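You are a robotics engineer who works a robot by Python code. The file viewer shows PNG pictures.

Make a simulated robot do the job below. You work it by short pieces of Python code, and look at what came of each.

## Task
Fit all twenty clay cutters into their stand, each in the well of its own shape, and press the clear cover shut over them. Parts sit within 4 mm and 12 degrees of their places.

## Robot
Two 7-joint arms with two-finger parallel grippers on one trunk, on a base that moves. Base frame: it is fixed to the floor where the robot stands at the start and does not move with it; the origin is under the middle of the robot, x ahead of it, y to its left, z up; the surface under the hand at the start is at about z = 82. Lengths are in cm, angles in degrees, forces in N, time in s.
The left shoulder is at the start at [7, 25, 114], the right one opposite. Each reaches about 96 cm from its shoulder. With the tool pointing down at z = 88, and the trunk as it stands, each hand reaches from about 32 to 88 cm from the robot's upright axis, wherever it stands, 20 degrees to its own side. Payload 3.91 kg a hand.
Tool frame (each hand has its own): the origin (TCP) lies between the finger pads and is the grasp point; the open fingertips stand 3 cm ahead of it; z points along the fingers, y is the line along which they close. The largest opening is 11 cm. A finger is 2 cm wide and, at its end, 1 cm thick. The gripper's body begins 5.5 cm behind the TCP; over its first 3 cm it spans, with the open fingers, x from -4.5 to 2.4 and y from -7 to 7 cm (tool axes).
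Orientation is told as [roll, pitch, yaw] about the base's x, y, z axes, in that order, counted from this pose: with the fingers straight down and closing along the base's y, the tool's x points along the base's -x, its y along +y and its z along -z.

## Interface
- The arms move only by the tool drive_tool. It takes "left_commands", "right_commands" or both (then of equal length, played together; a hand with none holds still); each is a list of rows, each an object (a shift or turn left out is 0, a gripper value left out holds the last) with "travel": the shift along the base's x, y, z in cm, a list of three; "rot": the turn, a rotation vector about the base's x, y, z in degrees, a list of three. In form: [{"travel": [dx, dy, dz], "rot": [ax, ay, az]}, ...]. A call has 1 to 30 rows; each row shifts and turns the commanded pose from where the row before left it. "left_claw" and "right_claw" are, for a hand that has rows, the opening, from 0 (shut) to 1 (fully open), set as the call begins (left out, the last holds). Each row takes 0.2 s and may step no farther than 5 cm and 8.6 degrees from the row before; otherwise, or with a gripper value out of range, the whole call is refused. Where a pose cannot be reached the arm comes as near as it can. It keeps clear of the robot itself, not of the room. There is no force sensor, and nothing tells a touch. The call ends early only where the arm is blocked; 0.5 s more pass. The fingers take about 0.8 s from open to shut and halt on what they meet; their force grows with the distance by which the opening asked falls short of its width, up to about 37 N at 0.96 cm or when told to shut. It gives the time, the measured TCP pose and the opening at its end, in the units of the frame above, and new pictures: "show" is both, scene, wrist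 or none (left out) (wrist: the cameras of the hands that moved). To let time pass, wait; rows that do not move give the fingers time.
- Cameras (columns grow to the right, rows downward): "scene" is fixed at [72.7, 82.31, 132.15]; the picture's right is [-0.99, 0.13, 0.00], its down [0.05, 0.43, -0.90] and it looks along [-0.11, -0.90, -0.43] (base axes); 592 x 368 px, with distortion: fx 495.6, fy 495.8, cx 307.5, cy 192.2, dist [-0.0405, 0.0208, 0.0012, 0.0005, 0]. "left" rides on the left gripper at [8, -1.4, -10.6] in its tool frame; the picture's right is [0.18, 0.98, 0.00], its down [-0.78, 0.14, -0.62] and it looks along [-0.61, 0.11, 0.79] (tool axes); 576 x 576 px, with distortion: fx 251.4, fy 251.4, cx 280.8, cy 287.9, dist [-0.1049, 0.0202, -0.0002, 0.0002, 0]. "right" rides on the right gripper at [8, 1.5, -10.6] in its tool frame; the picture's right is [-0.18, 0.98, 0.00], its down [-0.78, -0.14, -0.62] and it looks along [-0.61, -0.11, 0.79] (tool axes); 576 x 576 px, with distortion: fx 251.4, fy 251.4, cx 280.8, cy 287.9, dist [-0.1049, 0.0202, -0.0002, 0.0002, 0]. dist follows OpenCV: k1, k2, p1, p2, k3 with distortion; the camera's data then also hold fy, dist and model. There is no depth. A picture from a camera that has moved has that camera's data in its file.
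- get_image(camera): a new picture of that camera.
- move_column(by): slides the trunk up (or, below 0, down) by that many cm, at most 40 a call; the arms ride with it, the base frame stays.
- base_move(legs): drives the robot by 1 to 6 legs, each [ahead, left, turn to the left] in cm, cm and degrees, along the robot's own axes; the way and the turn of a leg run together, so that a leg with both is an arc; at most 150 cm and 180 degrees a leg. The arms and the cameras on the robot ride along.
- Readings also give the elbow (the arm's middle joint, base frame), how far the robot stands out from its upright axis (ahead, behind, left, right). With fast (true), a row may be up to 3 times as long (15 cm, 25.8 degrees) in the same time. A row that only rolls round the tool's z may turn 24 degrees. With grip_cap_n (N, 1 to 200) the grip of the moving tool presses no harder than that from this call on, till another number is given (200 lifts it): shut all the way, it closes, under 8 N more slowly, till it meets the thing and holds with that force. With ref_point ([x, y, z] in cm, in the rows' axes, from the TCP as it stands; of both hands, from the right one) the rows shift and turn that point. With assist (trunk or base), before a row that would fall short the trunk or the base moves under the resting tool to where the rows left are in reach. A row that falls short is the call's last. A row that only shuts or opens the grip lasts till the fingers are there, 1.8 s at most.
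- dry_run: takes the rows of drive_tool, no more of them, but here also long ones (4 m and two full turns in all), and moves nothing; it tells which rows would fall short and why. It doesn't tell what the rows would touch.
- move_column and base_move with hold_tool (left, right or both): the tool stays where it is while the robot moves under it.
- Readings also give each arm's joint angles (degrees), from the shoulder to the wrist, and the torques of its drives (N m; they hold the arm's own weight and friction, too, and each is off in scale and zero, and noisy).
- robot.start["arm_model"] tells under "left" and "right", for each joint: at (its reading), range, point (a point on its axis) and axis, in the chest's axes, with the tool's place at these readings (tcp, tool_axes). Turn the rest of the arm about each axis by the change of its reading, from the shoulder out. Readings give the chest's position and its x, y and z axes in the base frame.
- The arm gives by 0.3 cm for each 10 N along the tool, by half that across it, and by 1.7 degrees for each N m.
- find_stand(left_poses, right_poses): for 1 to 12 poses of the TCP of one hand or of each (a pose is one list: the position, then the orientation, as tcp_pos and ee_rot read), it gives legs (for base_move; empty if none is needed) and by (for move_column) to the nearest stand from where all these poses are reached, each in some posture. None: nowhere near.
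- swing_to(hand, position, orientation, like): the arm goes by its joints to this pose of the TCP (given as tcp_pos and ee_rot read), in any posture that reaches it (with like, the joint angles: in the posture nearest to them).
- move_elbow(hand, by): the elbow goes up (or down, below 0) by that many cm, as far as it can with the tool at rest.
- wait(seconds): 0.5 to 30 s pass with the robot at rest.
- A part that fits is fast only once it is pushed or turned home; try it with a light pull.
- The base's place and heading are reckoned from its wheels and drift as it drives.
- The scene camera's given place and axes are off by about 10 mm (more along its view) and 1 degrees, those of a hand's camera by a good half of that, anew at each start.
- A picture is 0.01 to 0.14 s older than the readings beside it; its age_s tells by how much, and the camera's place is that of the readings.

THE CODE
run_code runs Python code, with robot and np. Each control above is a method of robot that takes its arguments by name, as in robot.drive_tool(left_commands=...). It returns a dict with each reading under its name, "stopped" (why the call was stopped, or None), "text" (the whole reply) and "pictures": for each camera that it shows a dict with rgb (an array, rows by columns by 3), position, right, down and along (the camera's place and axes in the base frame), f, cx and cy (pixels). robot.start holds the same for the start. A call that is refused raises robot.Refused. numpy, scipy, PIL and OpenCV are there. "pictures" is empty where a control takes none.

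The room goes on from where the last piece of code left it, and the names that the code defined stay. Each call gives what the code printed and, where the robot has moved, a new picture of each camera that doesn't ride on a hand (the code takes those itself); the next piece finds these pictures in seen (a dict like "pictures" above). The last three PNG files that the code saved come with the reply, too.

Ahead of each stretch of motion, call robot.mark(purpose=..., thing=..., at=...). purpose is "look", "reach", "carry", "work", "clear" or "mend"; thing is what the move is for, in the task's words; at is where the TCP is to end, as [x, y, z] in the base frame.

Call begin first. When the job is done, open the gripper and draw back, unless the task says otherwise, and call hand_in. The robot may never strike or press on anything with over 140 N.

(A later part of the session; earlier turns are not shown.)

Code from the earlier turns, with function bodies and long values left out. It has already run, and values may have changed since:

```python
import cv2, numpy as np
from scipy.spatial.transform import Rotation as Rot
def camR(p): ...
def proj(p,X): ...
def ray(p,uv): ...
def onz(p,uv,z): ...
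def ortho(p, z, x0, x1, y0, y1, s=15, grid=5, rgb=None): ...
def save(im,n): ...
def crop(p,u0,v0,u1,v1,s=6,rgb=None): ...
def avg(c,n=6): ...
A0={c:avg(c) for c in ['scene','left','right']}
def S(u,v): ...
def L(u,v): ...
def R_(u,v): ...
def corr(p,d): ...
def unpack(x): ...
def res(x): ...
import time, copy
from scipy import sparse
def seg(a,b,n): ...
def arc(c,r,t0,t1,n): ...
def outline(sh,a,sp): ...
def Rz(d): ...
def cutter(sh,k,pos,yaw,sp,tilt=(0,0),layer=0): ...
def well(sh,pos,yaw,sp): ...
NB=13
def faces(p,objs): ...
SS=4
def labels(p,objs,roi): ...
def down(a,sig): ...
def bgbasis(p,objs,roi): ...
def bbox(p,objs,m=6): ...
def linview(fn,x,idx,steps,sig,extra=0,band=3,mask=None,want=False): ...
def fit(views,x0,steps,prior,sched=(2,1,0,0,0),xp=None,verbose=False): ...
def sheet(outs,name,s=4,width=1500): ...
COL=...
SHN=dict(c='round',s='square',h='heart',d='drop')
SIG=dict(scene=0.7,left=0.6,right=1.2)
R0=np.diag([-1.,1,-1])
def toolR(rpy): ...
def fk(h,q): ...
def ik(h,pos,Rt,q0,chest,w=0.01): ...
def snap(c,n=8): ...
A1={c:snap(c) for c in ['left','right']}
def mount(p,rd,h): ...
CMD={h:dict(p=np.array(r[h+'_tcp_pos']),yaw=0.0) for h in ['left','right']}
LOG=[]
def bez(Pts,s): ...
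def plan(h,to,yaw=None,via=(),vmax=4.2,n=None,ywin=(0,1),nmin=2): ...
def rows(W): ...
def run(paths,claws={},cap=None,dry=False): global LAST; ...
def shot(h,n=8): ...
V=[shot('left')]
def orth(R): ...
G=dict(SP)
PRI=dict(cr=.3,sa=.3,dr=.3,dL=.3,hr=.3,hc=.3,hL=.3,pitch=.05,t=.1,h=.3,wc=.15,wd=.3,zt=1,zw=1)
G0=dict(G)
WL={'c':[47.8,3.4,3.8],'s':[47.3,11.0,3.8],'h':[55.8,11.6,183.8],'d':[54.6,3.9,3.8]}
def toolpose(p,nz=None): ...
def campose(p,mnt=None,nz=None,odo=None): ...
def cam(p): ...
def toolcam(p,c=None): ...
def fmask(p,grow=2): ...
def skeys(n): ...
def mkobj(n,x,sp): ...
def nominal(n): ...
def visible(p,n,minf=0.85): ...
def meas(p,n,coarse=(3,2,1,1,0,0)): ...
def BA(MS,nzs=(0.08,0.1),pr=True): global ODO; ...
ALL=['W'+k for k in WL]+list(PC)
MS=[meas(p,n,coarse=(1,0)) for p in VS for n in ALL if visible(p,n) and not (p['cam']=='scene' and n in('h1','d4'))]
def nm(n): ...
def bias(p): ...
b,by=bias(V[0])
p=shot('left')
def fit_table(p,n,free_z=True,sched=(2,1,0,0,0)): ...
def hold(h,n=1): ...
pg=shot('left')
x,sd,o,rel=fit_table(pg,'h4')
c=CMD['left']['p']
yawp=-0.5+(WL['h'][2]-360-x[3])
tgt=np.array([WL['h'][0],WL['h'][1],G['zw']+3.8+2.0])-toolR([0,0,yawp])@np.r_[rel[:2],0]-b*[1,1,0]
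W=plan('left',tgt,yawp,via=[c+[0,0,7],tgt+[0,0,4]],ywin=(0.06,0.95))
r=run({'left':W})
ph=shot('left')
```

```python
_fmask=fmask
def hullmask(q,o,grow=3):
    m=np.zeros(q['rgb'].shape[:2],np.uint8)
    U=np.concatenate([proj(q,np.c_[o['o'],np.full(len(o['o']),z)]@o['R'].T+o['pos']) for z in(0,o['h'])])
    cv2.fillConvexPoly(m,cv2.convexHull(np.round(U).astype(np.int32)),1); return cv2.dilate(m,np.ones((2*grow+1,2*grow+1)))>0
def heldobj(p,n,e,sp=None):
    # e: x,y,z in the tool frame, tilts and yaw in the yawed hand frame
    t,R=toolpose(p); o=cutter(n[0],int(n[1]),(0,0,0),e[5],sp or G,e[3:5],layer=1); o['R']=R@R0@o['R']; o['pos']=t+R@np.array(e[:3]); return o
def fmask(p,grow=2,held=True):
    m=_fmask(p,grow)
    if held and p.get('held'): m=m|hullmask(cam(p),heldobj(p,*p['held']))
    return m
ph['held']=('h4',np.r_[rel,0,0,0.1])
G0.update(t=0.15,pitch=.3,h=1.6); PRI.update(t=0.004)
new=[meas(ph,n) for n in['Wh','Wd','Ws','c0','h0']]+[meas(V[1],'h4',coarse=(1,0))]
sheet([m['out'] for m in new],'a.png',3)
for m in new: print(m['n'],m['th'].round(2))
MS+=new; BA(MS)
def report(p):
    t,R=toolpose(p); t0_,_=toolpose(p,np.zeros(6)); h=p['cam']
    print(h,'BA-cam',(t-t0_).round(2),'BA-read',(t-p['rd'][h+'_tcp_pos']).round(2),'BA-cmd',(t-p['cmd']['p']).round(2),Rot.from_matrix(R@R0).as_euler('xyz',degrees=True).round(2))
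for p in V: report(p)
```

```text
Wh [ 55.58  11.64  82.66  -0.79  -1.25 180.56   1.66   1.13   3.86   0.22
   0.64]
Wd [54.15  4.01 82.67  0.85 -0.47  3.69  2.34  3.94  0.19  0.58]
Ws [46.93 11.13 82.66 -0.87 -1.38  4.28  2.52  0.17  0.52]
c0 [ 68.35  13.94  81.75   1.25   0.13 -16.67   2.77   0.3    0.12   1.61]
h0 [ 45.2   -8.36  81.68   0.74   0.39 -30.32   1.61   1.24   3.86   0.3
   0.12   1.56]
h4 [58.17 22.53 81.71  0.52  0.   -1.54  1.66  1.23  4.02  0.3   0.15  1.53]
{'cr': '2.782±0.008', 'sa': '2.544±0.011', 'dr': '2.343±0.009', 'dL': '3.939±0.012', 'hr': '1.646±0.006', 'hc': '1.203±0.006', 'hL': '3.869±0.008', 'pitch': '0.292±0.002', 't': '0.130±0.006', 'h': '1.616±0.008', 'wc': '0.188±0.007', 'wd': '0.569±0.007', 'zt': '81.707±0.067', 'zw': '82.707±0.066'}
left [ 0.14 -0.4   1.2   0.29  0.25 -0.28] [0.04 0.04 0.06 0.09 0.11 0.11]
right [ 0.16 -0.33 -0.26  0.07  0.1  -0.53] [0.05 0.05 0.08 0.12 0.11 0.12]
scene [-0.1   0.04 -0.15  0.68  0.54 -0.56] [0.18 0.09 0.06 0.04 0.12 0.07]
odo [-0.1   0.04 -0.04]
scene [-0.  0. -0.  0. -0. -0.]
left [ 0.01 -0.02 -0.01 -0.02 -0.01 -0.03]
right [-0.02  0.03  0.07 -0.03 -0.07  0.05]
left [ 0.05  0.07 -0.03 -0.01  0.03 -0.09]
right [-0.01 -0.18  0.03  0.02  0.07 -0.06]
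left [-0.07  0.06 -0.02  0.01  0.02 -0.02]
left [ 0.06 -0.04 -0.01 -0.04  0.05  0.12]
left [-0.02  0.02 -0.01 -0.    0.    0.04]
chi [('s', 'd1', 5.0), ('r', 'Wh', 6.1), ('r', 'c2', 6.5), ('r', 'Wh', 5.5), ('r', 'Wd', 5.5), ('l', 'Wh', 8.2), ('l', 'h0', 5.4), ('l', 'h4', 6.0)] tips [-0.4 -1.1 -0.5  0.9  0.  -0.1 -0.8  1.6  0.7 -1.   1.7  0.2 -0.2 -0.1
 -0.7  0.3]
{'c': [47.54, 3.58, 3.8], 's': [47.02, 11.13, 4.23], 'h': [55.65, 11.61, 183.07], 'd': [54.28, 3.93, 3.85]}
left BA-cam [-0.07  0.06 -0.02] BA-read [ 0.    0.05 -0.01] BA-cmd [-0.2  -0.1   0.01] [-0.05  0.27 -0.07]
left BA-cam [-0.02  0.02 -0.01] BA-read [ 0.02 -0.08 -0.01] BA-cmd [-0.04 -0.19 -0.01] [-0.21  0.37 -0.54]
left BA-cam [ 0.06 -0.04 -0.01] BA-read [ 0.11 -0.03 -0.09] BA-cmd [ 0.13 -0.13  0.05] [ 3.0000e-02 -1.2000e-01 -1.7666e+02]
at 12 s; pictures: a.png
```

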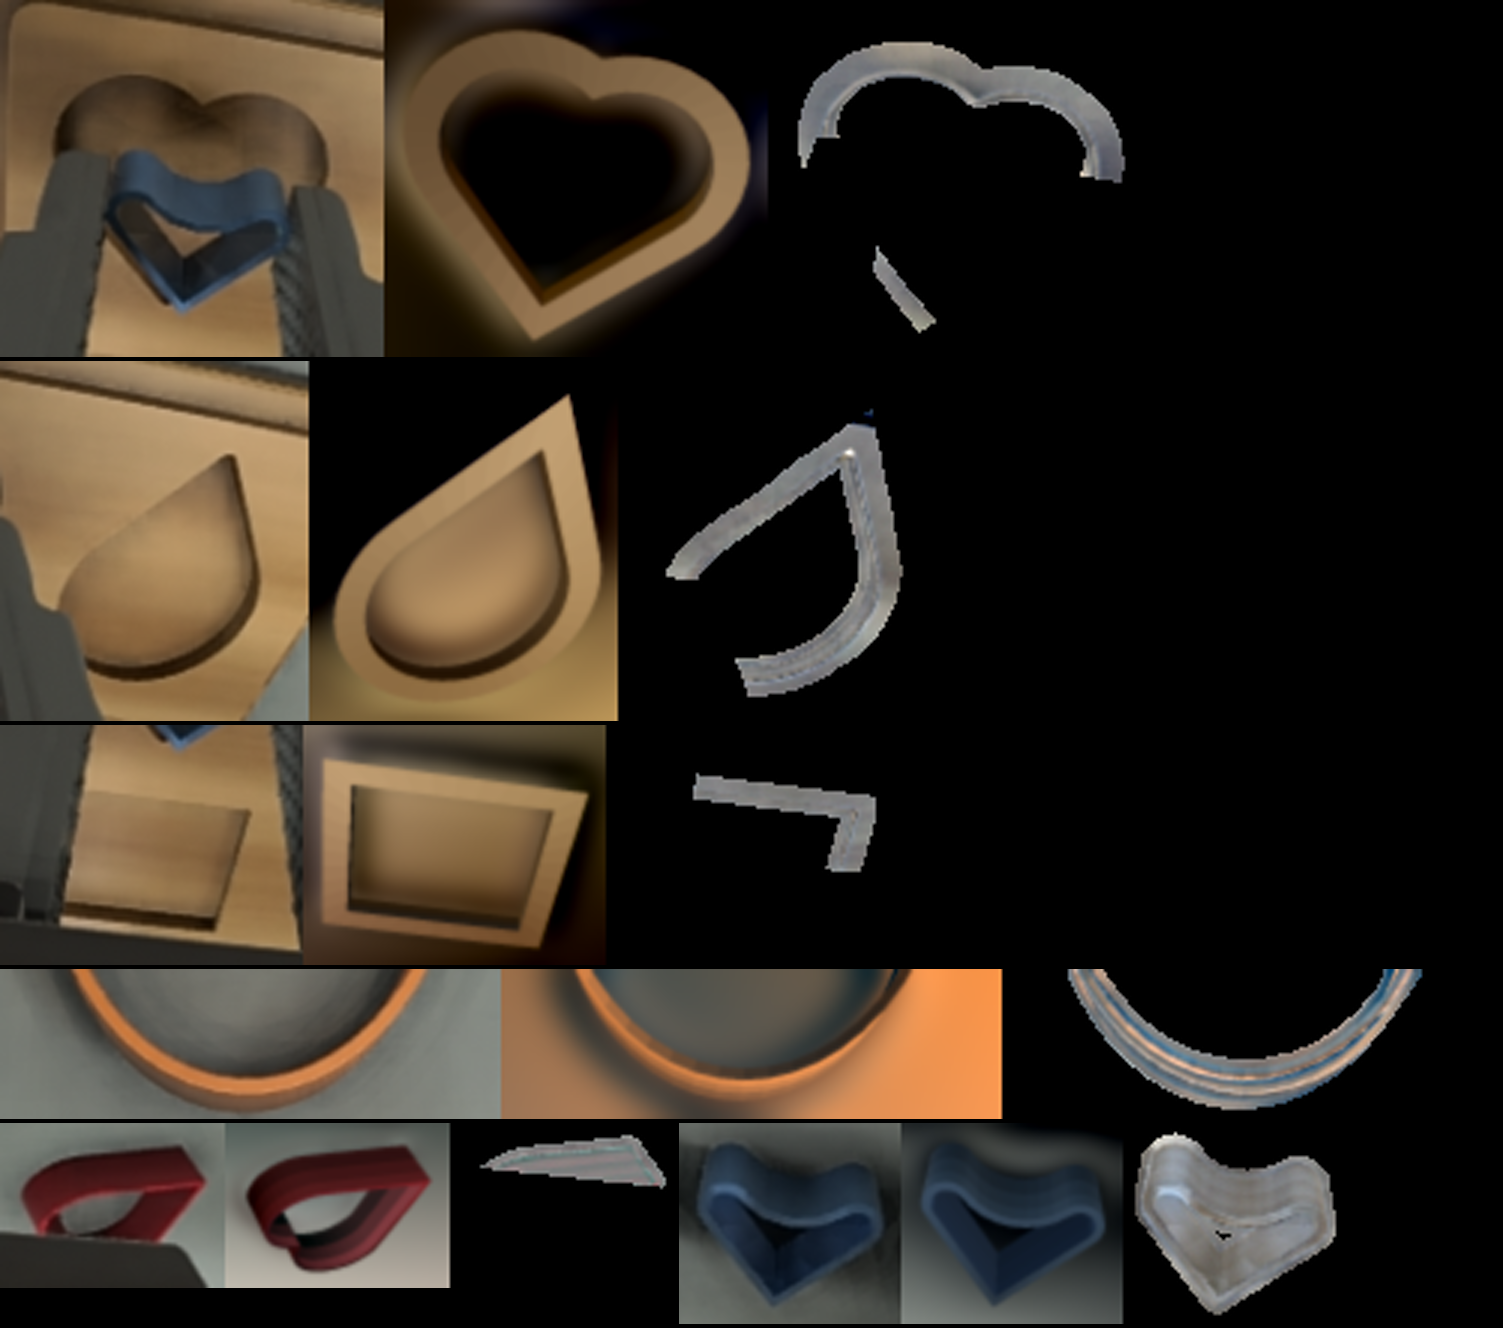

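```python
def feat(I):
    s=I.sum(-1,keepdims=True)+25; c=(I+25/3)/s
    return np.concatenate([(c[...,:1]-c[...,2:])*250,(c[...,1:2]*2-c[...,:1]-c[...,2:])*200,np.log(s)*35],-1).astype(np.float32)
def linview(fn,x,idx,steps,sig,extra=0,band=3,mask=None,want=False,roi_objs=None):
    p,objs=fn(x); roi=bbox(p,objs if roi_objs is None else objs[:roi_objs],6+int(2*extra)); u0,v0,u1,v1=roi
    if u1-u0<6 or v1-v0<6: return None
    I=p['rgb'][v0:v1,u0:u1].astype(np.float32); coarse=extra>=1
    if coarse: I=feat(I)
    if extra: I=cv2.GaussianBlur(I,(0,0),extra)
    sg=np.hypot(sig,extra); lab,F=labels(p,objs,roi); H,Wd=I.shape[:2]
    pix=((np.arange(H*SS)//SS)[:,None]*Wd+(np.arange(Wd*SS)//SS)[None]).ravel(); nz=lab.ravel()>0
    Wm=sparse.csr_matrix((np.full(nz.sum(),1/SS**2,np.float32),(pix[nz],lab.ravel()[nz])),shape=(H*Wd,len(F)))
    Bo=(Wm@F).reshape(H,Wd,-1); cov=np.asarray(Wm.sum(1)).reshape(H,Wd)
    Gb=bgbasis(p,objs,roi); B=np.concatenate([Bo,Gb*(1-cov)[...,None]],-1).astype(np.float32)
    B=np.concatenate([cv2.GaussianBlur(np.ascontiguousarray(B[...,i:i+4]),(0,0),sg).reshape(H,Wd,-1) for i in range(0,B.shape[-1],4)],-1)
    k=int(band+1+2*extra); ker=cv2.getStructuringElement(cv2.MORPH_ELLIPSE,(2*k+1,2*k+1))
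    solid=np.zeros((H,Wd),np.uint8); inw=np.zeros((H,Wd),np.uint8); anyw=False
    for j,o in enumerate(objs):
        if o['well']:
            anyw=True; U=proj(p,np.c_[o['i']*.3+o['o']*.7,np.full(len(o['o']),o['h'])]@o['R'].T+o['pos'])-[u0,v0]
            cv2.fillPoly(inw,[np.round(U).astype(np.int32)],1)
        else: solid|=((Bo[...,j*NB]+Bo[...,j*NB+3]+Bo[...,j*NB+8])>.3).astype(np.uint8)
    sel=cv2.dilate(solid,ker)>0
    if anyw: sel=((inw>0)&(cv2.dilate((cov>.3).astype(np.uint8),ker)>0))|(sel&((inw>0)|(cv2.dilate(solid,np.ones((5,5)))>0)))
    if mask is not None:
        mm=mask[v0:v1,u0:u1]
        if extra>=1: mm=cv2.dilate(mm.astype(np.uint8),np.ones((int(extra)*2+1,)*2))>0
        sel&=~mm
    if sel.sum()<60: return None
    K=F.shape[1]; A=B[sel].astype(float); Y=I[sel].astype(float); w=np.ones(len(A))
    const=np.zeros(A.shape[1],bool); const[K]=True
    for j in range(len(objs)): const[[j*NB,j*NB+3,j*NB+8]]=True
    reg=np.diag(np.where(const,0.01,60. if coarse else 1.5))
    for j,o in enumerate(objs):   # faces of one cutter share a colour, weakly
        for a,b in((0,3),(0,8),(3,8)):
            e=np.zeros(A.shape[1]); e[j*NB+a]=1; e[j*NB+b]=-1; reg+=np.outer(e,e)*(3 if coarse else 0.2)
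    for it in range(3):
        Aw=A*w[:,None]; N=Aw.T@A+reg; C=np.linalg.solve(N,Aw.T@Y); r=Y-A@C; rn=np.linalg.norm(r,axis=1); s=max(np.median(rn),3)
        if it<2: w=1/(1+(rn/((4 if coarse else 3)*s))**2)
    bg=(Gb@C[K:]).astype(np.float32); Cf=C[:K].astype(np.float32)
    def synth(xx):
        pp,oo=fn(xx); lb,FF=labels(pp,oo,roi); lut=np.c_[FF@Cf,np.ones(len(FF))].astype(np.float32); lut[0]=0
        a=np.take(lut,lb,axis=0); a=cv2.resize(a,(Wd,H),interpolation=cv2.INTER_AREA)
        return cv2.GaussianBlur(a[...,:3]+bg*(1-a[...,3:]),(0,0),sg)
    J=[]
    for i in idx:
        e=np.zeros(len(x)); e[i]=steps[i]; d=((synth(x+e)-synth(x-e))/(2*steps[i]))[sel].astype(float)
        J.append((d-A@np.linalg.solve(N,Aw.T@d)).ravel())
    out=dict(rms=float(np.sqrt((rn**2).mean()/3)),med=float(np.median(rn)),n=len(A),C=C)
    if idx:
        J=np.array(J); w3=np.repeat(w,3)/(s*s*8*(1+extra)**2)
        out['H']=(J*w3)@J.T; out['g']=(J*w3)@r.ravel()
    if want:
        Sy=synth(x); D=(128+2*(I-Sy))*sel[...,None]; out['img']=np.hstack([I,np.where(sel[...,None],Sy,I*.5),D]).clip(0,255).astype(np.uint8)
    return out
def fit(views,x0,steps,prior,sched=(2,1,0,0,0),xp=None,verbose=False):
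    x=np.array(x0,float); xp=x.copy() if xp is None else np.array(xp,float); steps=np.array(steps,float); pr=np.array(prior,float); Pm=np.diag(1/pr**2)
    for n,ex in enumerate(sched):
        Hs=Pm.copy(); g=Pm@(xp-x); outs=[]
        for v in views:
            idx=[i for i in v.get('idx',range(len(x))) if pr[i]>2e-3]
            o=linview(v['fn'],x,idx,steps*(1+ex*.7),v['sig'],ex,mask=v.get('mask'),want=(n==len(sched)-1),roi_objs=v.get('nroi')); outs.append(o)
            if o is None: continue
            Hs[np.ix_(idx,idx)]+=o['H']*v.get('wt',1); g[idx]+=o['g']*v.get('wt',1)
        dx=np.linalg.solve(Hs,g); x=x+dx
        if verbose: print(ex,np.round([o['rms'] for o in outs if o],1),np.abs(dx/steps).max().round(2))
    return x,np.sqrt(np.diag(np.linalg.inv(Hs))),outs,Hs
# close views only: refit shapes with t fixed
G.update(t=0.15,pitch=0.295); SYAW=3.9
for k in WL: WL[k][2]=SYAW+(180 if k=='h' else 0)
t0=time.time()
new=[meas(ph,n,coarse=(3,2,1,0,0)) for n in['Wh','Wd','Ws','c0','h0']]+[meas(V[i],'h4',coarse=(1,0)) for i in(0,1)]
sheet([m['out'] for m in new],'a.png',3)
for m in new: print(m['n'],m['th'].round(2))
print(time.time()-t0)
```

```text
Wh [ 55.55  11.59  82.74  -1.88  -0.87 183.83   1.62   1.14   3.9    0.3
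   0.57]
Wd [54.25  3.93 82.7   0.99 -0.21  4.    2.33  3.94  0.19  0.56]
Ws [46.78 10.91 82.65 -0.89 -1.19  4.52  2.54  0.19  0.34]
c0 [ 68.37  13.8   81.7   -0.16  -0.29 -16.67   2.85   0.3    0.18   1.59]
h0 [ 45.3   -8.55  81.71   0.17   0.55 -29.76   1.64   1.21   3.85   0.3
   0.2    1.55]
h4 [58.13 22.55 81.77  0.22 -1.13 -0.66  1.68  1.21  3.93  0.3   0.17  1.58]
h4 [58.15 22.55 81.69  0.48 -0.21 -1.11  1.64  1.21  3.96  0.29  0.16  1.55]
3.53747820854187
at 12 s; pictures: a.png
```

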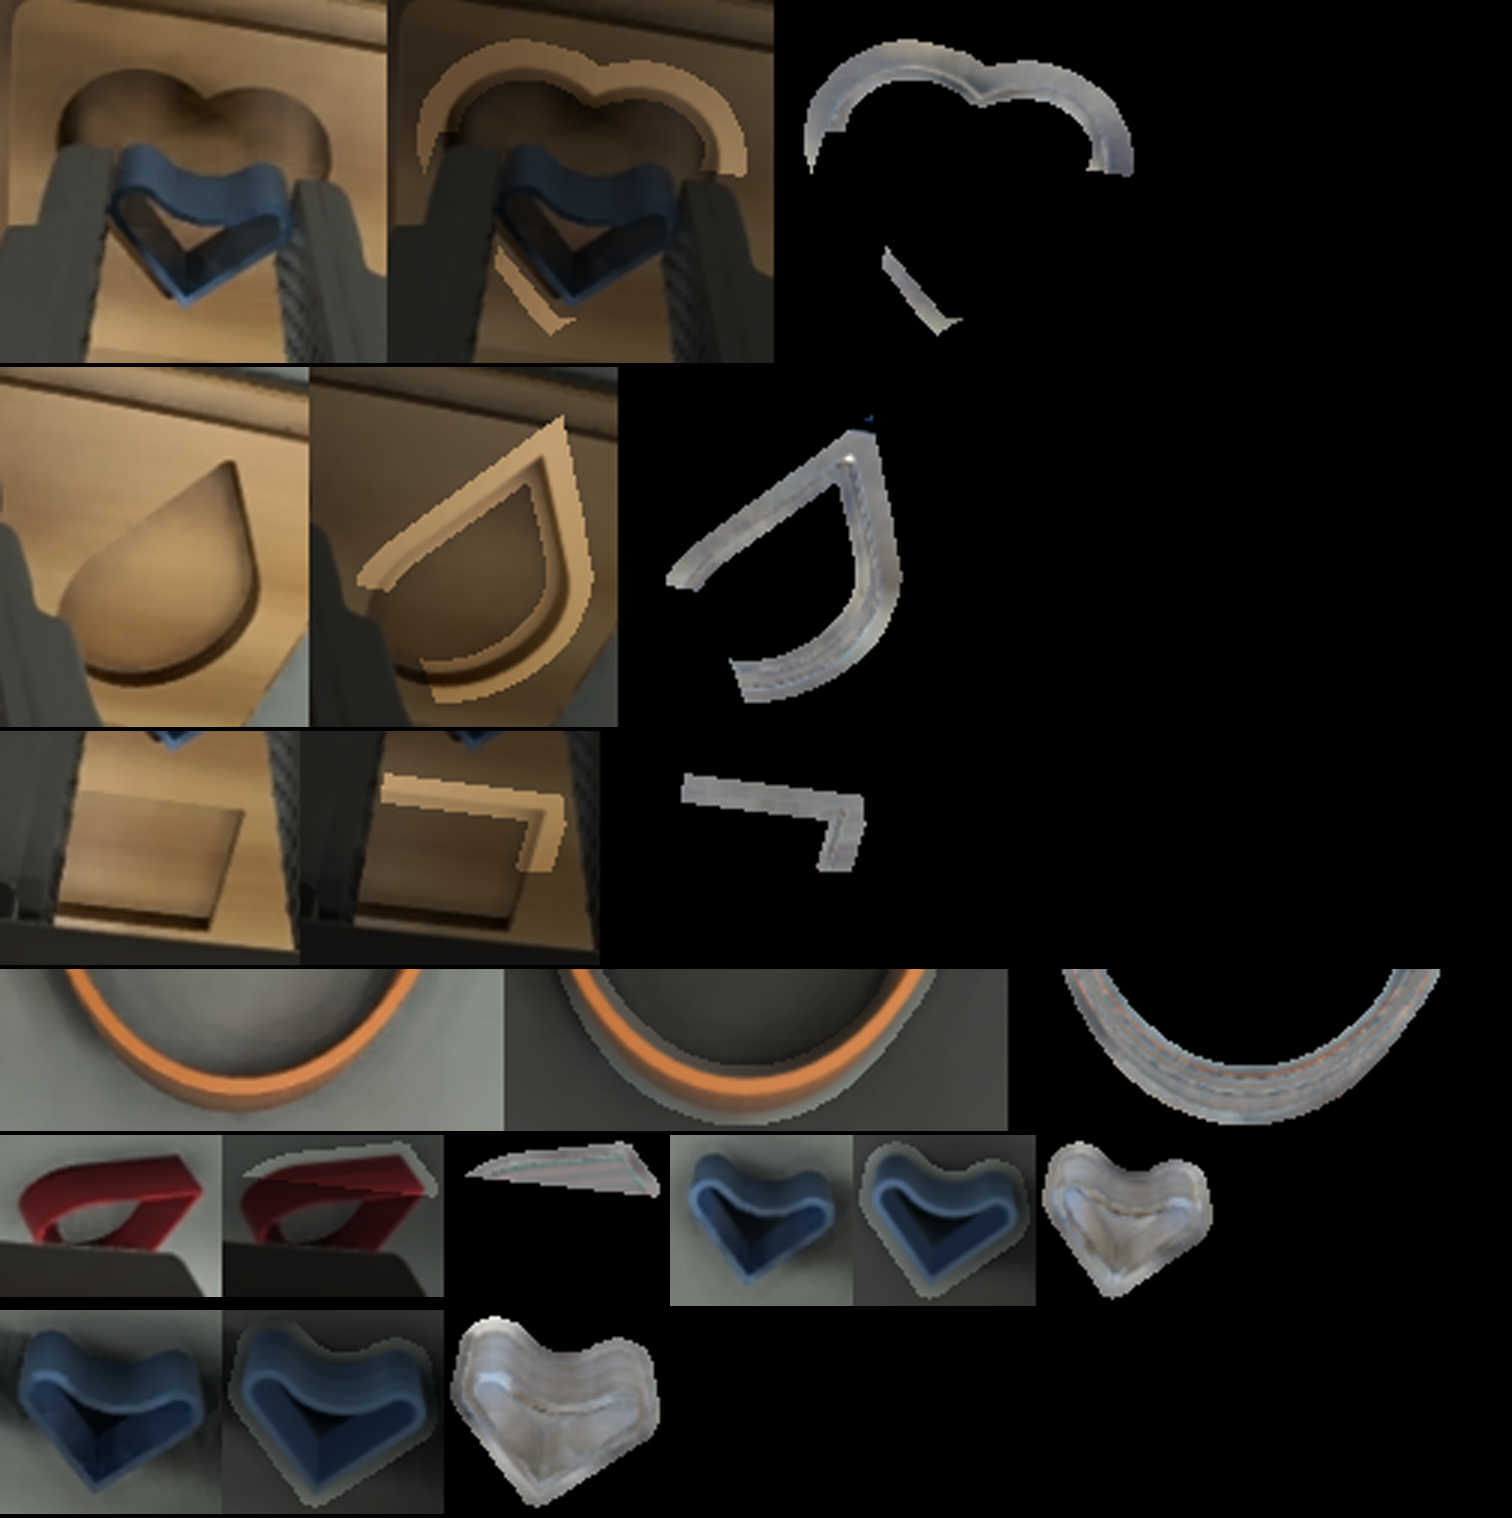

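```python
def _fmask(p,grow=2):
    if p['cam']=='scene': return None
    q=toolcam(p); m=np.zeros((576,576),np.uint8); w=p['w']/2+0.02
    for s in(-1,1):
        for (z0,z1,y0,th,xw) in[(0.3,3.0,0,1.05,1.02),(-4.5,0.8,0,1.75,1.02),(-5.5,-4.4,-.2,2.1,1.35)]:
            B=np.array([[x,s*y,z] for x in(-xw,xw) for y in(w+y0,w+th) for z in(z0,z1)])
            cv2.fillConvexPoly(m,cv2.convexHull(np.round(proj(q,B)).astype(np.int32)),1)
    poly={'left':[(0,440),(30,398),(81,330),(180,342),(280,354),(380,364),(470,370),(508,432),(576,500),(576,576),(0,576)],'right':[(0,560),(85,410),(117,358),(280,346),(440,320),(478,372),(576,500),(576,576),(0,576)]}[p['cam']]
    cv2.fillPoly(m,[np.array(poly,np.int32)],1)
    return cv2.dilate(m,np.ones((2*grow+1,2*grow+1)))>0
G0.update(t=0.17); G['t']=0.17; PRI['t']=0.002
VS=[A0['scene'],A0['left'],A0['right'],A1['left'],A1['right'],V[0]]
MS=[meas(p,n,coarse=(1,0,0)) for p in VS for n in ALL if visible(p,n) and not (p['cam']=='scene' and n in('h1','d4'))]
MS+=[meas(ph,n,coarse=(1,0,0)) for n in['Wh','Wd','Ws','c0','h0']]+[meas(V[1],'h4',coarse=(1,0))]
BA(MS)
def mview(p):
    im=p['rgb'].copy(); m=fmask(p); e=m^(cv2.erode(m.astype(np.uint8),np.ones((3,3)))>0); im[e]=(255,0,255); return im
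save(cv2.resize(np.hstack([mview(ph)[150:450],mview(A1['right'])[150:450]]),None,fx=1.4,fy=1.4),'a.png')
for p in V: report(p)
```

```text
{'cr': '2.786±0.007', 'sa': '2.539±0.010', 'dr': '2.360±0.010', 'dL': '3.955±0.012', 'hr': '1.659±0.006', 'hc': '1.200±0.005', 'hL': '3.903±0.009', 'pitch': '0.294±0.002', 't': '0.158±0.005', 'h': '1.577±0.008', 'wc': '0.171±0.006', 'wd': '0.562±0.008', 'zt': '81.757±0.067', 'zw': '82.774±0.066'}
left [ 0.14 -0.38  1.16  0.21  0.26 -0.25] [0.04 0.04 0.06 0.08 0.11 0.11]
right [ 0.16 -0.33 -0.21  0.03  0.1  -0.64] [0.05 0.05 0.08 0.12 0.12 0.12]
scene [-0.03  0.05 -0.16  0.66  0.59 -0.51] [0.18 0.1  0.06 0.04 0.12 0.08]
odo [-0.02 -0.02  0.03]
scene [ 0. -0. -0. -0. -0. -0.]
left [ 0.01 -0.02 -0.01 -0.06  0.01 -0.02]
right [-0.01  0.01  0.05  0.03 -0.03  0.05]
left [ 0.05  0.04 -0.04  0.04 -0.02 -0.  ]
right [-0.02 -0.14  0.01 -0.03  0.03 -0.07]
left [-0.06  0.08 -0.04 -0.1   0.06 -0.04]
left [ 0.08 -0.02  0.01 -0.15  0.04  0.06]
left [-0.04  0.01  0.02 -0.    0.01  0.02]
chi [('s', 'h4', 5.5), ('r', 'c4', 5.6), ('r', 'c2', 9.4), ('r', 'h3', 6.7), ('r', 'h0', 5.5), ('r', 'Wh', 5.7), ('r', 'c2', 8.4), ('r', 's2', 6.6), ('l', 'Wh', 7.4), ('l', 'c0', 5.1)] tips [-0.  -1.1 -0.2  0.9 -0.2 -0.1 -1.1  1.6  0.4 -0.8  1.5  0.6 -0.1 -0.3
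 -0.5  0.2]
{'c': [47.53, 3.55, 3.9], 's': [47.05, 11.11, 3.81], 'h': [55.63, 11.63, 183.36], 'd': [54.3, 3.94, 3.76]}
left BA-cam [-0.06  0.08 -0.04] BA-read [ 0.01  0.06 -0.03] BA-cmd [-0.19 -0.09 -0.01] [-0.15  0.31 -0.09]
left BA-cam [-0.04  0.01  0.02] BA-read [-0.   -0.09  0.02] BA-cmd [-0.06 -0.2   0.02] [-0.21  0.38 -0.56]
left BA-cam [ 0.08 -0.02  0.01] BA-read [ 0.13 -0.02 -0.07] BA-cmd [ 0.14 -0.11  0.07] [ 1.3000e-01 -1.2000e-01 -1.7672e+02]
at 12 s; pictures: a.png
```

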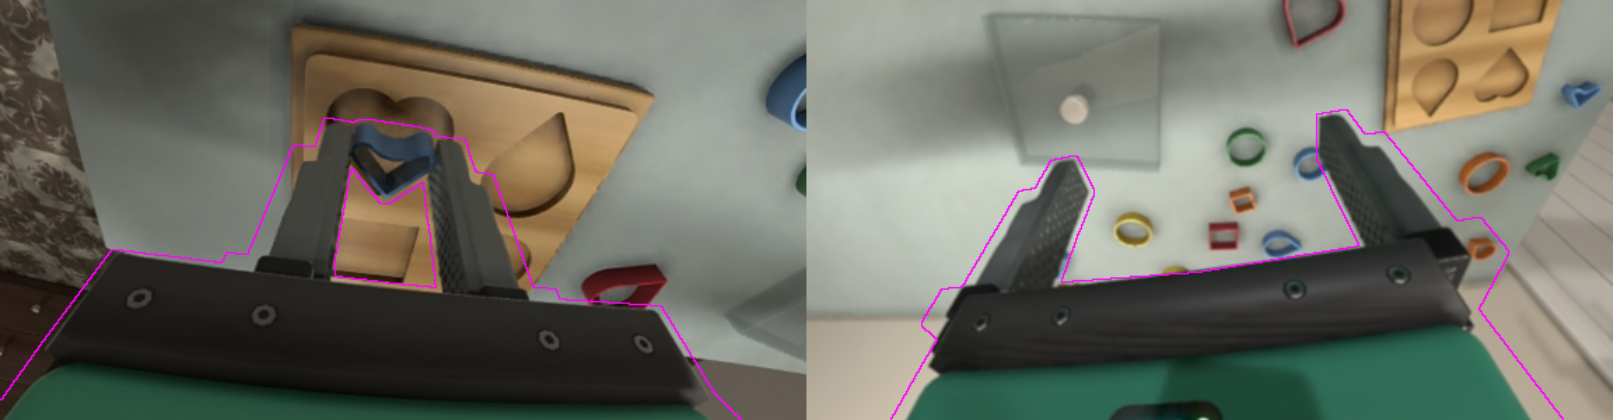

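```python
SYAW=3.75
for k in WL: WL[k][2]=SYAW+(180 if k=='h' else 0)
NEST={k:[] for k in 'cshd'}   # entries [name, x, y, yaw]
def nestobjs(k,vals=None):
    out=[well(k,(WL[k][0],WL[k][1],G['zw']),WL[k][2],G)]
    for i,e in enumerate(NEST[k]):
        v=e[1:] if vals is None else vals[i]; out.append(cutter(k,int(e[0][1]),(v[0],v[1],G['zw']),v[2],G))
    return out
def wrap(a,m=360): return (a+m/2)%m-m/2
def sfit(p,sh,held=None,hp=(.05,.05,.05,1,1,1.5),npri=(.06,.06,2),sched=(2,1,0,0,0),layer=1,update=False,name='a.png',others=True,nzp=(.1,.1,.06,.1,.1,.15)):
    nn=len(NEST[sh]); e0=np.array(held[1],float) if held else np.zeros(6); rd=sh=='c'
    x0=np.r_[np.zeros(6),e0,np.ravel([e[1:] for e in NEST[sh]])]
    hp=np.array(hp,float) if held else np.full(6,1e-3); npri=np.array(npri,float)*np.ones((nn,1))
    if rd: hp[5]=1e-3; npri[:,2]=1e-3
    pr=np.r_[nzp,hp,npri.ravel()]; st=np.r_[.025,.025,.035,.08,.08,.15,.02,.02,.03,.8,.8,.6,[.025,.025,.7]*nn]
    def pv(x): q=dict(p); q['nz']=x[:6]; return q
    def main(x):
        q=pv(x); objs=nestobjs(sh,x[12:].reshape(-1,3))
        if held: o=heldobj(q,held[0],x[6:12]); o['layer']=layer; objs.append(o)
        return cam(q),objs
    p.pop('held',None); m0=_fmask(p); views=[dict(fn=main,sig=SIG[p['cam']],mask=m0)]
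    if held: p['held']=(held[0],e0)
    p['nz']=np.zeros(6); m1=fmask(p)
    if others:
        for k in WL:
            if k!=sh and visible(p,'W'+k,0.25):
                ob=nestobjs(k); mk=m1.copy(); q=cam(p)
                for k2 in WL:
                    if k2!=k and NEST[k2] and np.linalg.norm(np.array(WL[k2][:2])-q['position'][:2])<np.linalg.norm(np.array(WL[k][:2])-q['position'][:2]): mk|=hullmask(q,nestobjs(k2)[-1],1)
                views.append(dict(fn=lambda x,ob=ob:(cam(pv(x)),ob),sig=SIG[p['cam']],mask=mk,idx=range(6),wt=0.3))
    q=cam(p)
    for k2 in WL:
        if k2!=sh and NEST[k2] and np.linalg.norm(np.array(WL[k2][:2])-q['position'][:2])<np.linalg.norm(np.array(WL[sh][:2])-q['position'][:2]): views[0]['mask']=views[0]['mask']|hullmask(q,nestobjs(k2)[-1],1)
    x,sd,o,H=fit(views,x0,st,pr,sched=sched); p['nz']=x[:6]; res=dict(x=x,sd=sd,o=o,nest=x[12:].reshape(-1,3),e=x[6:12])
    b,by=bias(p); print(' nz',x[:6].round(2),'bias',b.round(2),round(by,2),'rms',[round(q['rms'],1) for q in o if q])
    w=np.array(WL[sh]); sym=90 if sh=='s' else 360
    for e,v,s_ in zip(NEST[sh],res['nest'],sd[12:].reshape(-1,3)):
        print(' ',e[0],'off',(v[:2]-w[:2]).round(3),round(wrap(v[2]-w[2],sym),1) if not rd else '','moved',(v-e[1:]).round(2),'sd',s_.round(3))
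        if update: e[1:]=list(v)
    if held:
        p['held']=(held[0],x[6:12]); ob=heldobj(p,held[0],x[6:12]); ea=Rot.from_matrix(ob['R']).as_euler('zyx',degrees=True)
        res['pos']=ob['pos']; res['yaw']=np.degrees(np.arctan2(ob['R'][1,0],ob['R'][0,0])); res['up']=ob['R'][:,2]
        print('  held',held[0],'e',x[6:12].round(2),'sd',sd[6:12].round(2),'off',(ob['pos']-[w[0],w[1],G['zw']]).round(3),round(wrap(res['yaw']-w[2],sym),1) if not rd else '','lean',np.degrees(res['up'][:2]).round(1))
    if name: sheet(o,name,3)
    return res
x,sd,o,rel=fit_table(V[1],'h4'); print(x.round(2),rel.round(2))
x,sd,o,rel=fit_table(pg,'h4'); print(x.round(2),rel.round(2))
t0=time.time(); f=sfit(ph,'h',('h4',np.r_[rel,0,0,0])); print(time.time()-t0)
```

```text
[58.1  22.53 81.77 -0.96] [0.36 0.05 3.7 ]
[58.17 22.51 81.67 -0.54] [0.3  0.03 3.76]
 nz [ 0.08 -0.03  0.04 -0.12  0.04  0.1 ] bias [ 0.15 -0.11  0.1 ] 0.06 rms [8.8, 5.4, 10.5]
  held h4 e [ 0.37  0.03  3.67 -0.8  -0.41 -0.44] sd [0.01 0.01 0.02 0.27 0.2  0.19] off [ 0.472 -0.04   2.149] -0.9 lean [ 0.6 -0.7]
1.9054813385009766
at 12 s; pictures: a.png
```

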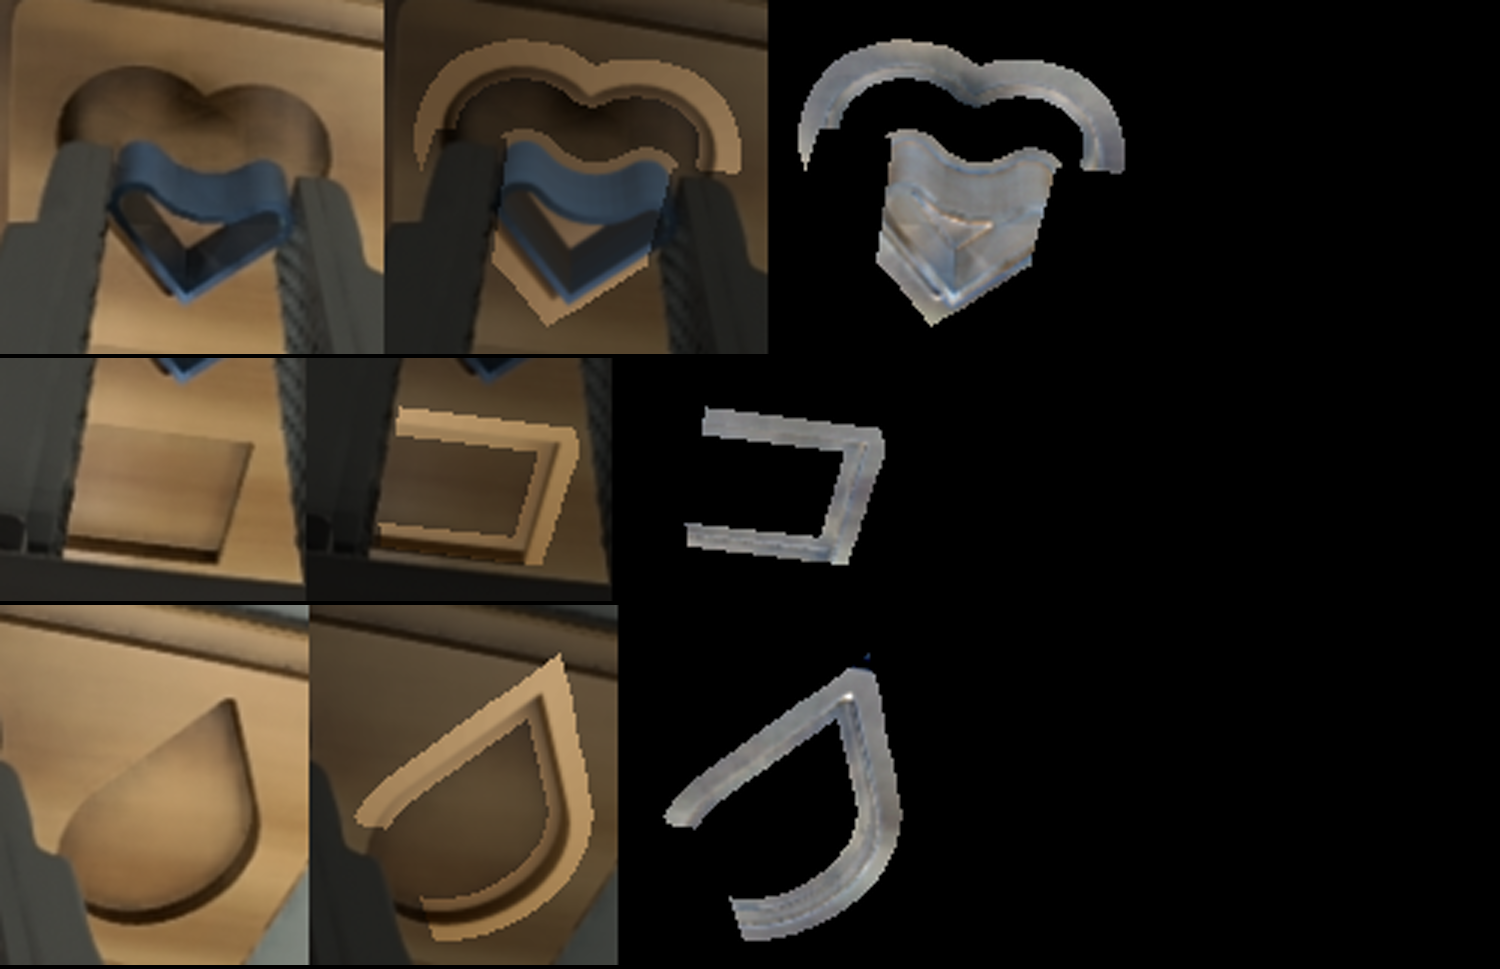

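```python
c=CMD['left']; d=np.array([-0.47,0.04,-2.12]); tgt=c['p']+d
r=run({'left':plan('left',tgt,c['yaw']+0.8,via=[c['p']+d*[1,1,0.3]],nmin=4)})
p2=shot('left'); V.append(p2); report(p2)
f=sfit(p2,'h',('h4',f['e']))
```

```text
left t=13.4 cmd [  55.11   11.75   86.37 -175.94] err [-0.23 -0.1   0.32] rot [0.0, -0.2, -176.1] grip 3.36 j7 -104.0 chestz 114.03
left BA-cam [0. 0. 0.] BA-read [ 0.27  0.05 -0.07] BA-cmd [ 0.04 -0.05  0.25] [ 5.0000e-02 -7.0000e-02 -1.7616e+02]
 nz [ 0.02 -0.02 -0.02  0.12  0.28  0.05] bias [ 0.06 -0.08  0.23] -0.17 rms [7.9, 4.5, 11.3]
  held h4 e [ 0.41  0.04  3.61  0.89 -0.23  0.23] sd [0.02 0.01 0.02 0.44 0.31 0.24] off [-0.067  0.04   0.221] 0.4 lean [0.5 0.8]
at 13 s; pictures: scene, a.png
```

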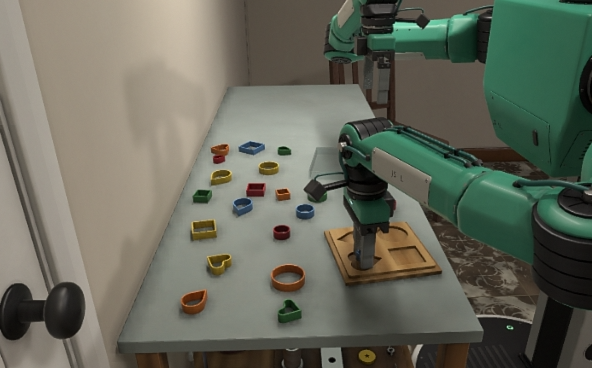

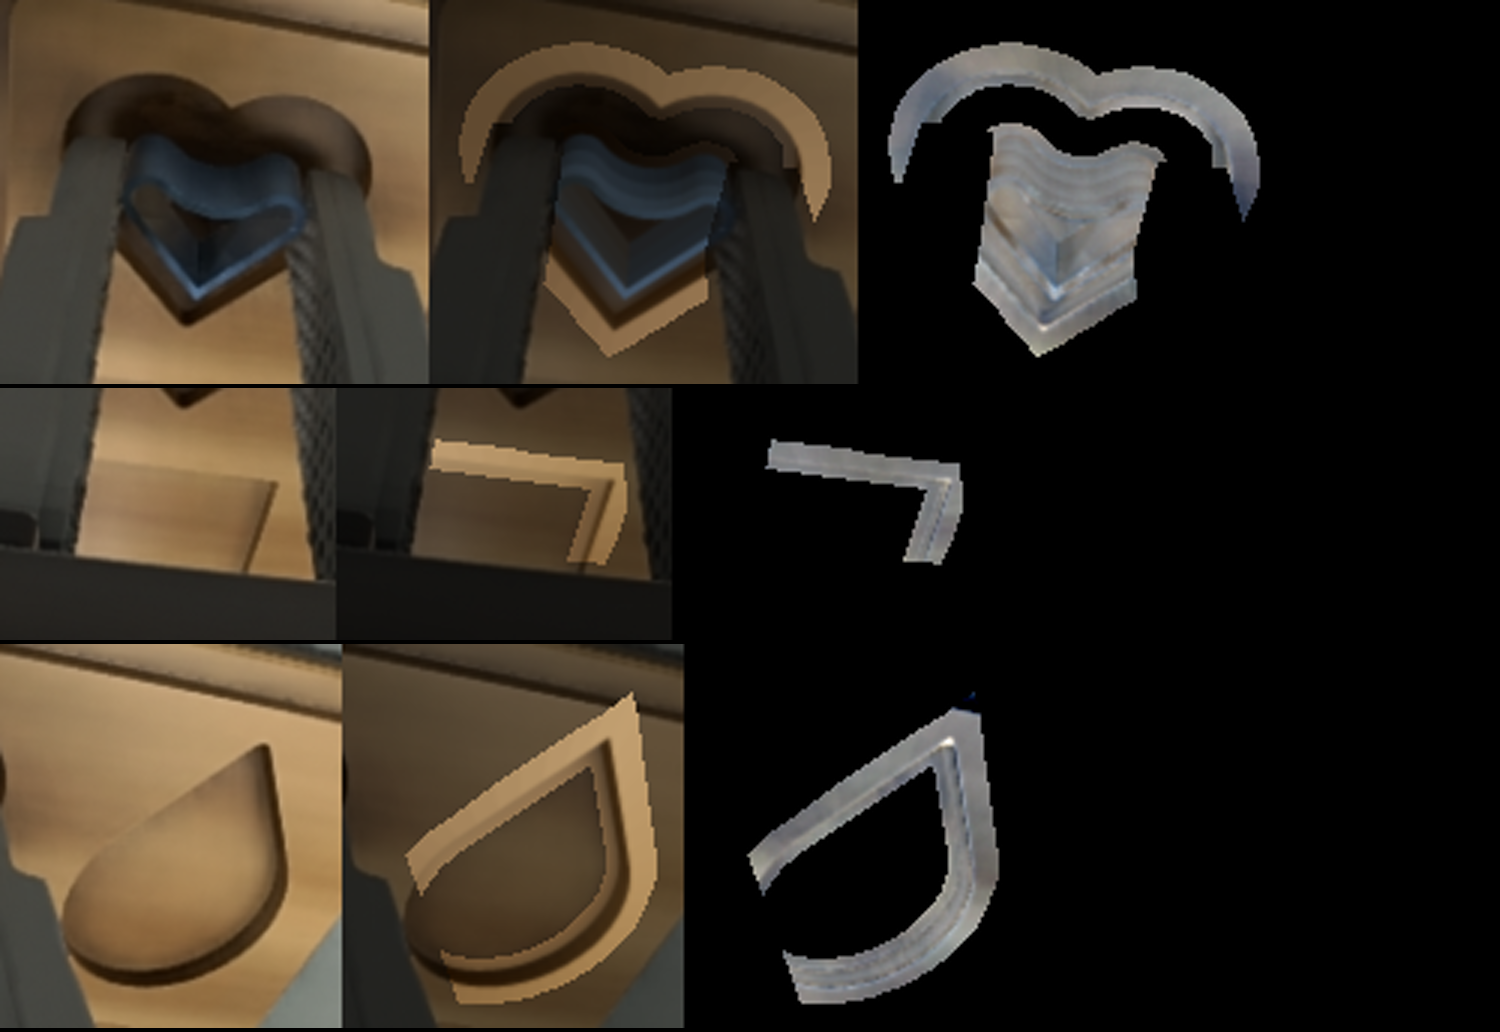

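```python
for h,w,q in LOG: print(w.round(2),q['left_tcp_pos'],q['left_joint angles'],q['left_joint torques'],q['chest position'])
save(np.hstack([crop(ph,220,200,340,310,6),crop(p2,220,200,340,310,6)]),'a.png')
ps=snap('scene',3); save(crop(ps,320,220,420,290,10),'b.png')
```

```text
[58.3 22.6 90.   0. ] [58.1, 22.45, 90.02] [75.8, 57.8, -79.8, 114.0, 82.4, -91.3, 55.4] [19.72, 2.97, 8.71, -1.28, 0.04, -0.15, 0.34] [6.31, -6.0, 113.84]
[58.55 22.69 85.45 -0.5 ] [58.49, 22.58, 85.45] [71.7, 56.9, -81.4, 111.9, 78.4, -87.4, 54.0] [19.76, 5.22, 8.19, -1.1, 0.01, -0.1, 0.2] [6.32, -6.01, 113.84]
[58.55 22.69 85.45 -0.5 ] [58.44, 22.59, 85.42] [71.6, 56.9, -81.4, 112.0, 78.3, -87.5, 54.1] [20.15, 5.0, 8.56, -0.67, 0.06, -0.11, 0.13] [6.31, -6.0, 113.84]
[  55.58   11.71   88.49 -176.74] [55.6, 11.62, 88.63] [79.1, 45.5, -86.8, 117.6, 80.9, -89.4, -105.0] [20.56, 3.02, 7.86, -1.23, -0.04, -0.01, 0.29] [6.25, -6.0, 114.02]
[  55.11   11.75   86.37 -175.94] [54.88, 11.65, 86.69] [77.1, 45.8, -87.8, 117.9, 78.7, -87.9, -104.0] [19.12, 2.24, 7.39, -0.6, -0.02, 0.08, 0.26] [6.21, -6.0, 114.03]
at 13 s; pictures: a.png, b.png
```

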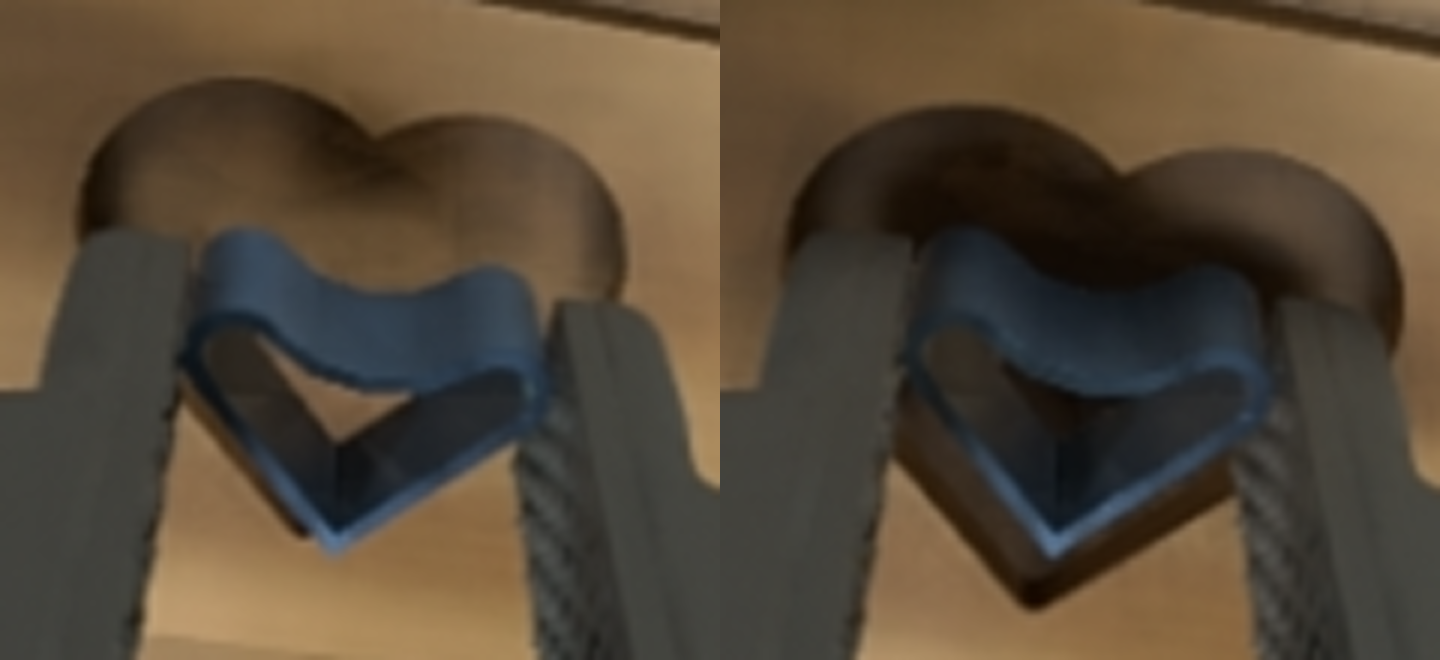

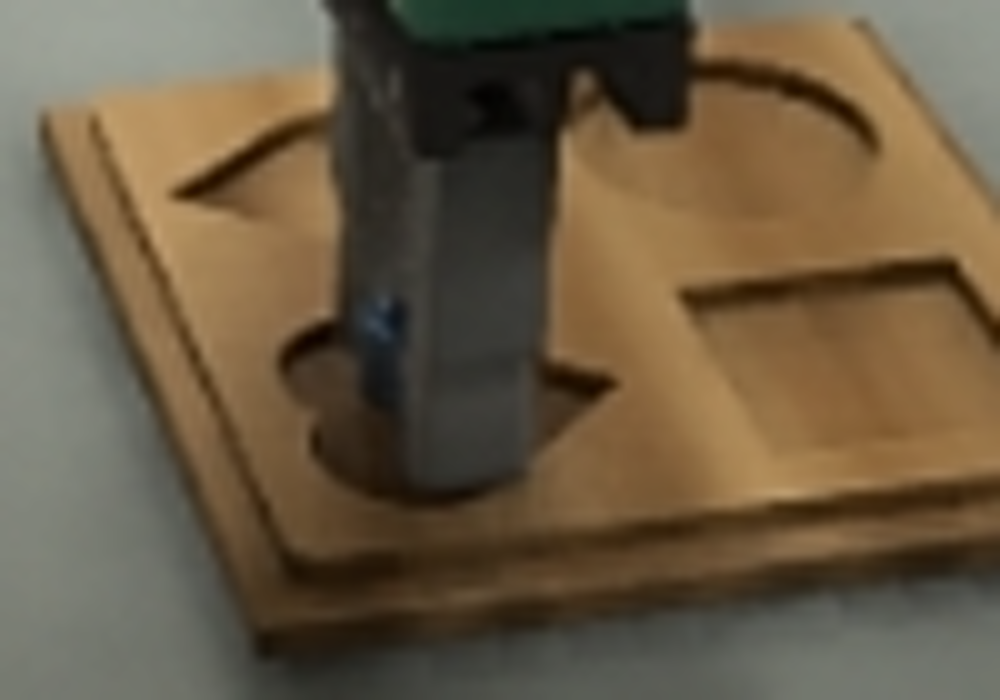

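```python
robot.mark(purpose='clear',thing=nm('h4'),at=(CMD['left']['p']+[0,0,5]).round(1).tolist())
r=run({'left':hold('left')},{'left':4.6})
p3=shot('left'); V.append(p3); report(p3); print(r['left_joint torques'])
NEST['h']=[['h4',f['pos'][0],f['pos'][1],f['yaw']]]
f3=sfit(p3,'h',npri=(.15,.15,4),update=True)
save(np.hstack([crop(p2,220,200,340,310,6),crop(p3,220,200,340,310,6)]),'b.png')
```

```text
left t=14.0 cmd [  55.11   11.75   86.37 -175.94] err [-0.24 -0.08  0.32] rot [0.0, -0.2, -176.1] grip 4.66 j7 -104.1 chestz 114.02
left BA-cam [0. 0. 0.] BA-read [ 0.27  0.05 -0.07] BA-cmd [ 0.03 -0.03  0.25] [ 5.0000e-02 -8.0000e-02 -1.7616e+02]
[19.75, 2.01, 7.0, -1.21, 0.0, -0.02, 0.2]
 nz [ 0.01 -0.02 -0.03  0.    0.25  0.09] bias [ 0.04 -0.05  0.22] -0.13 rms [9.7, 5.3, 11.9]
  h4 off [-0.077  0.062] -0.0 moved [-0.01  0.02 -0.41] sd [0.005 0.005 0.187]
at 14 s; pictures: scene, a.png, b.png
```

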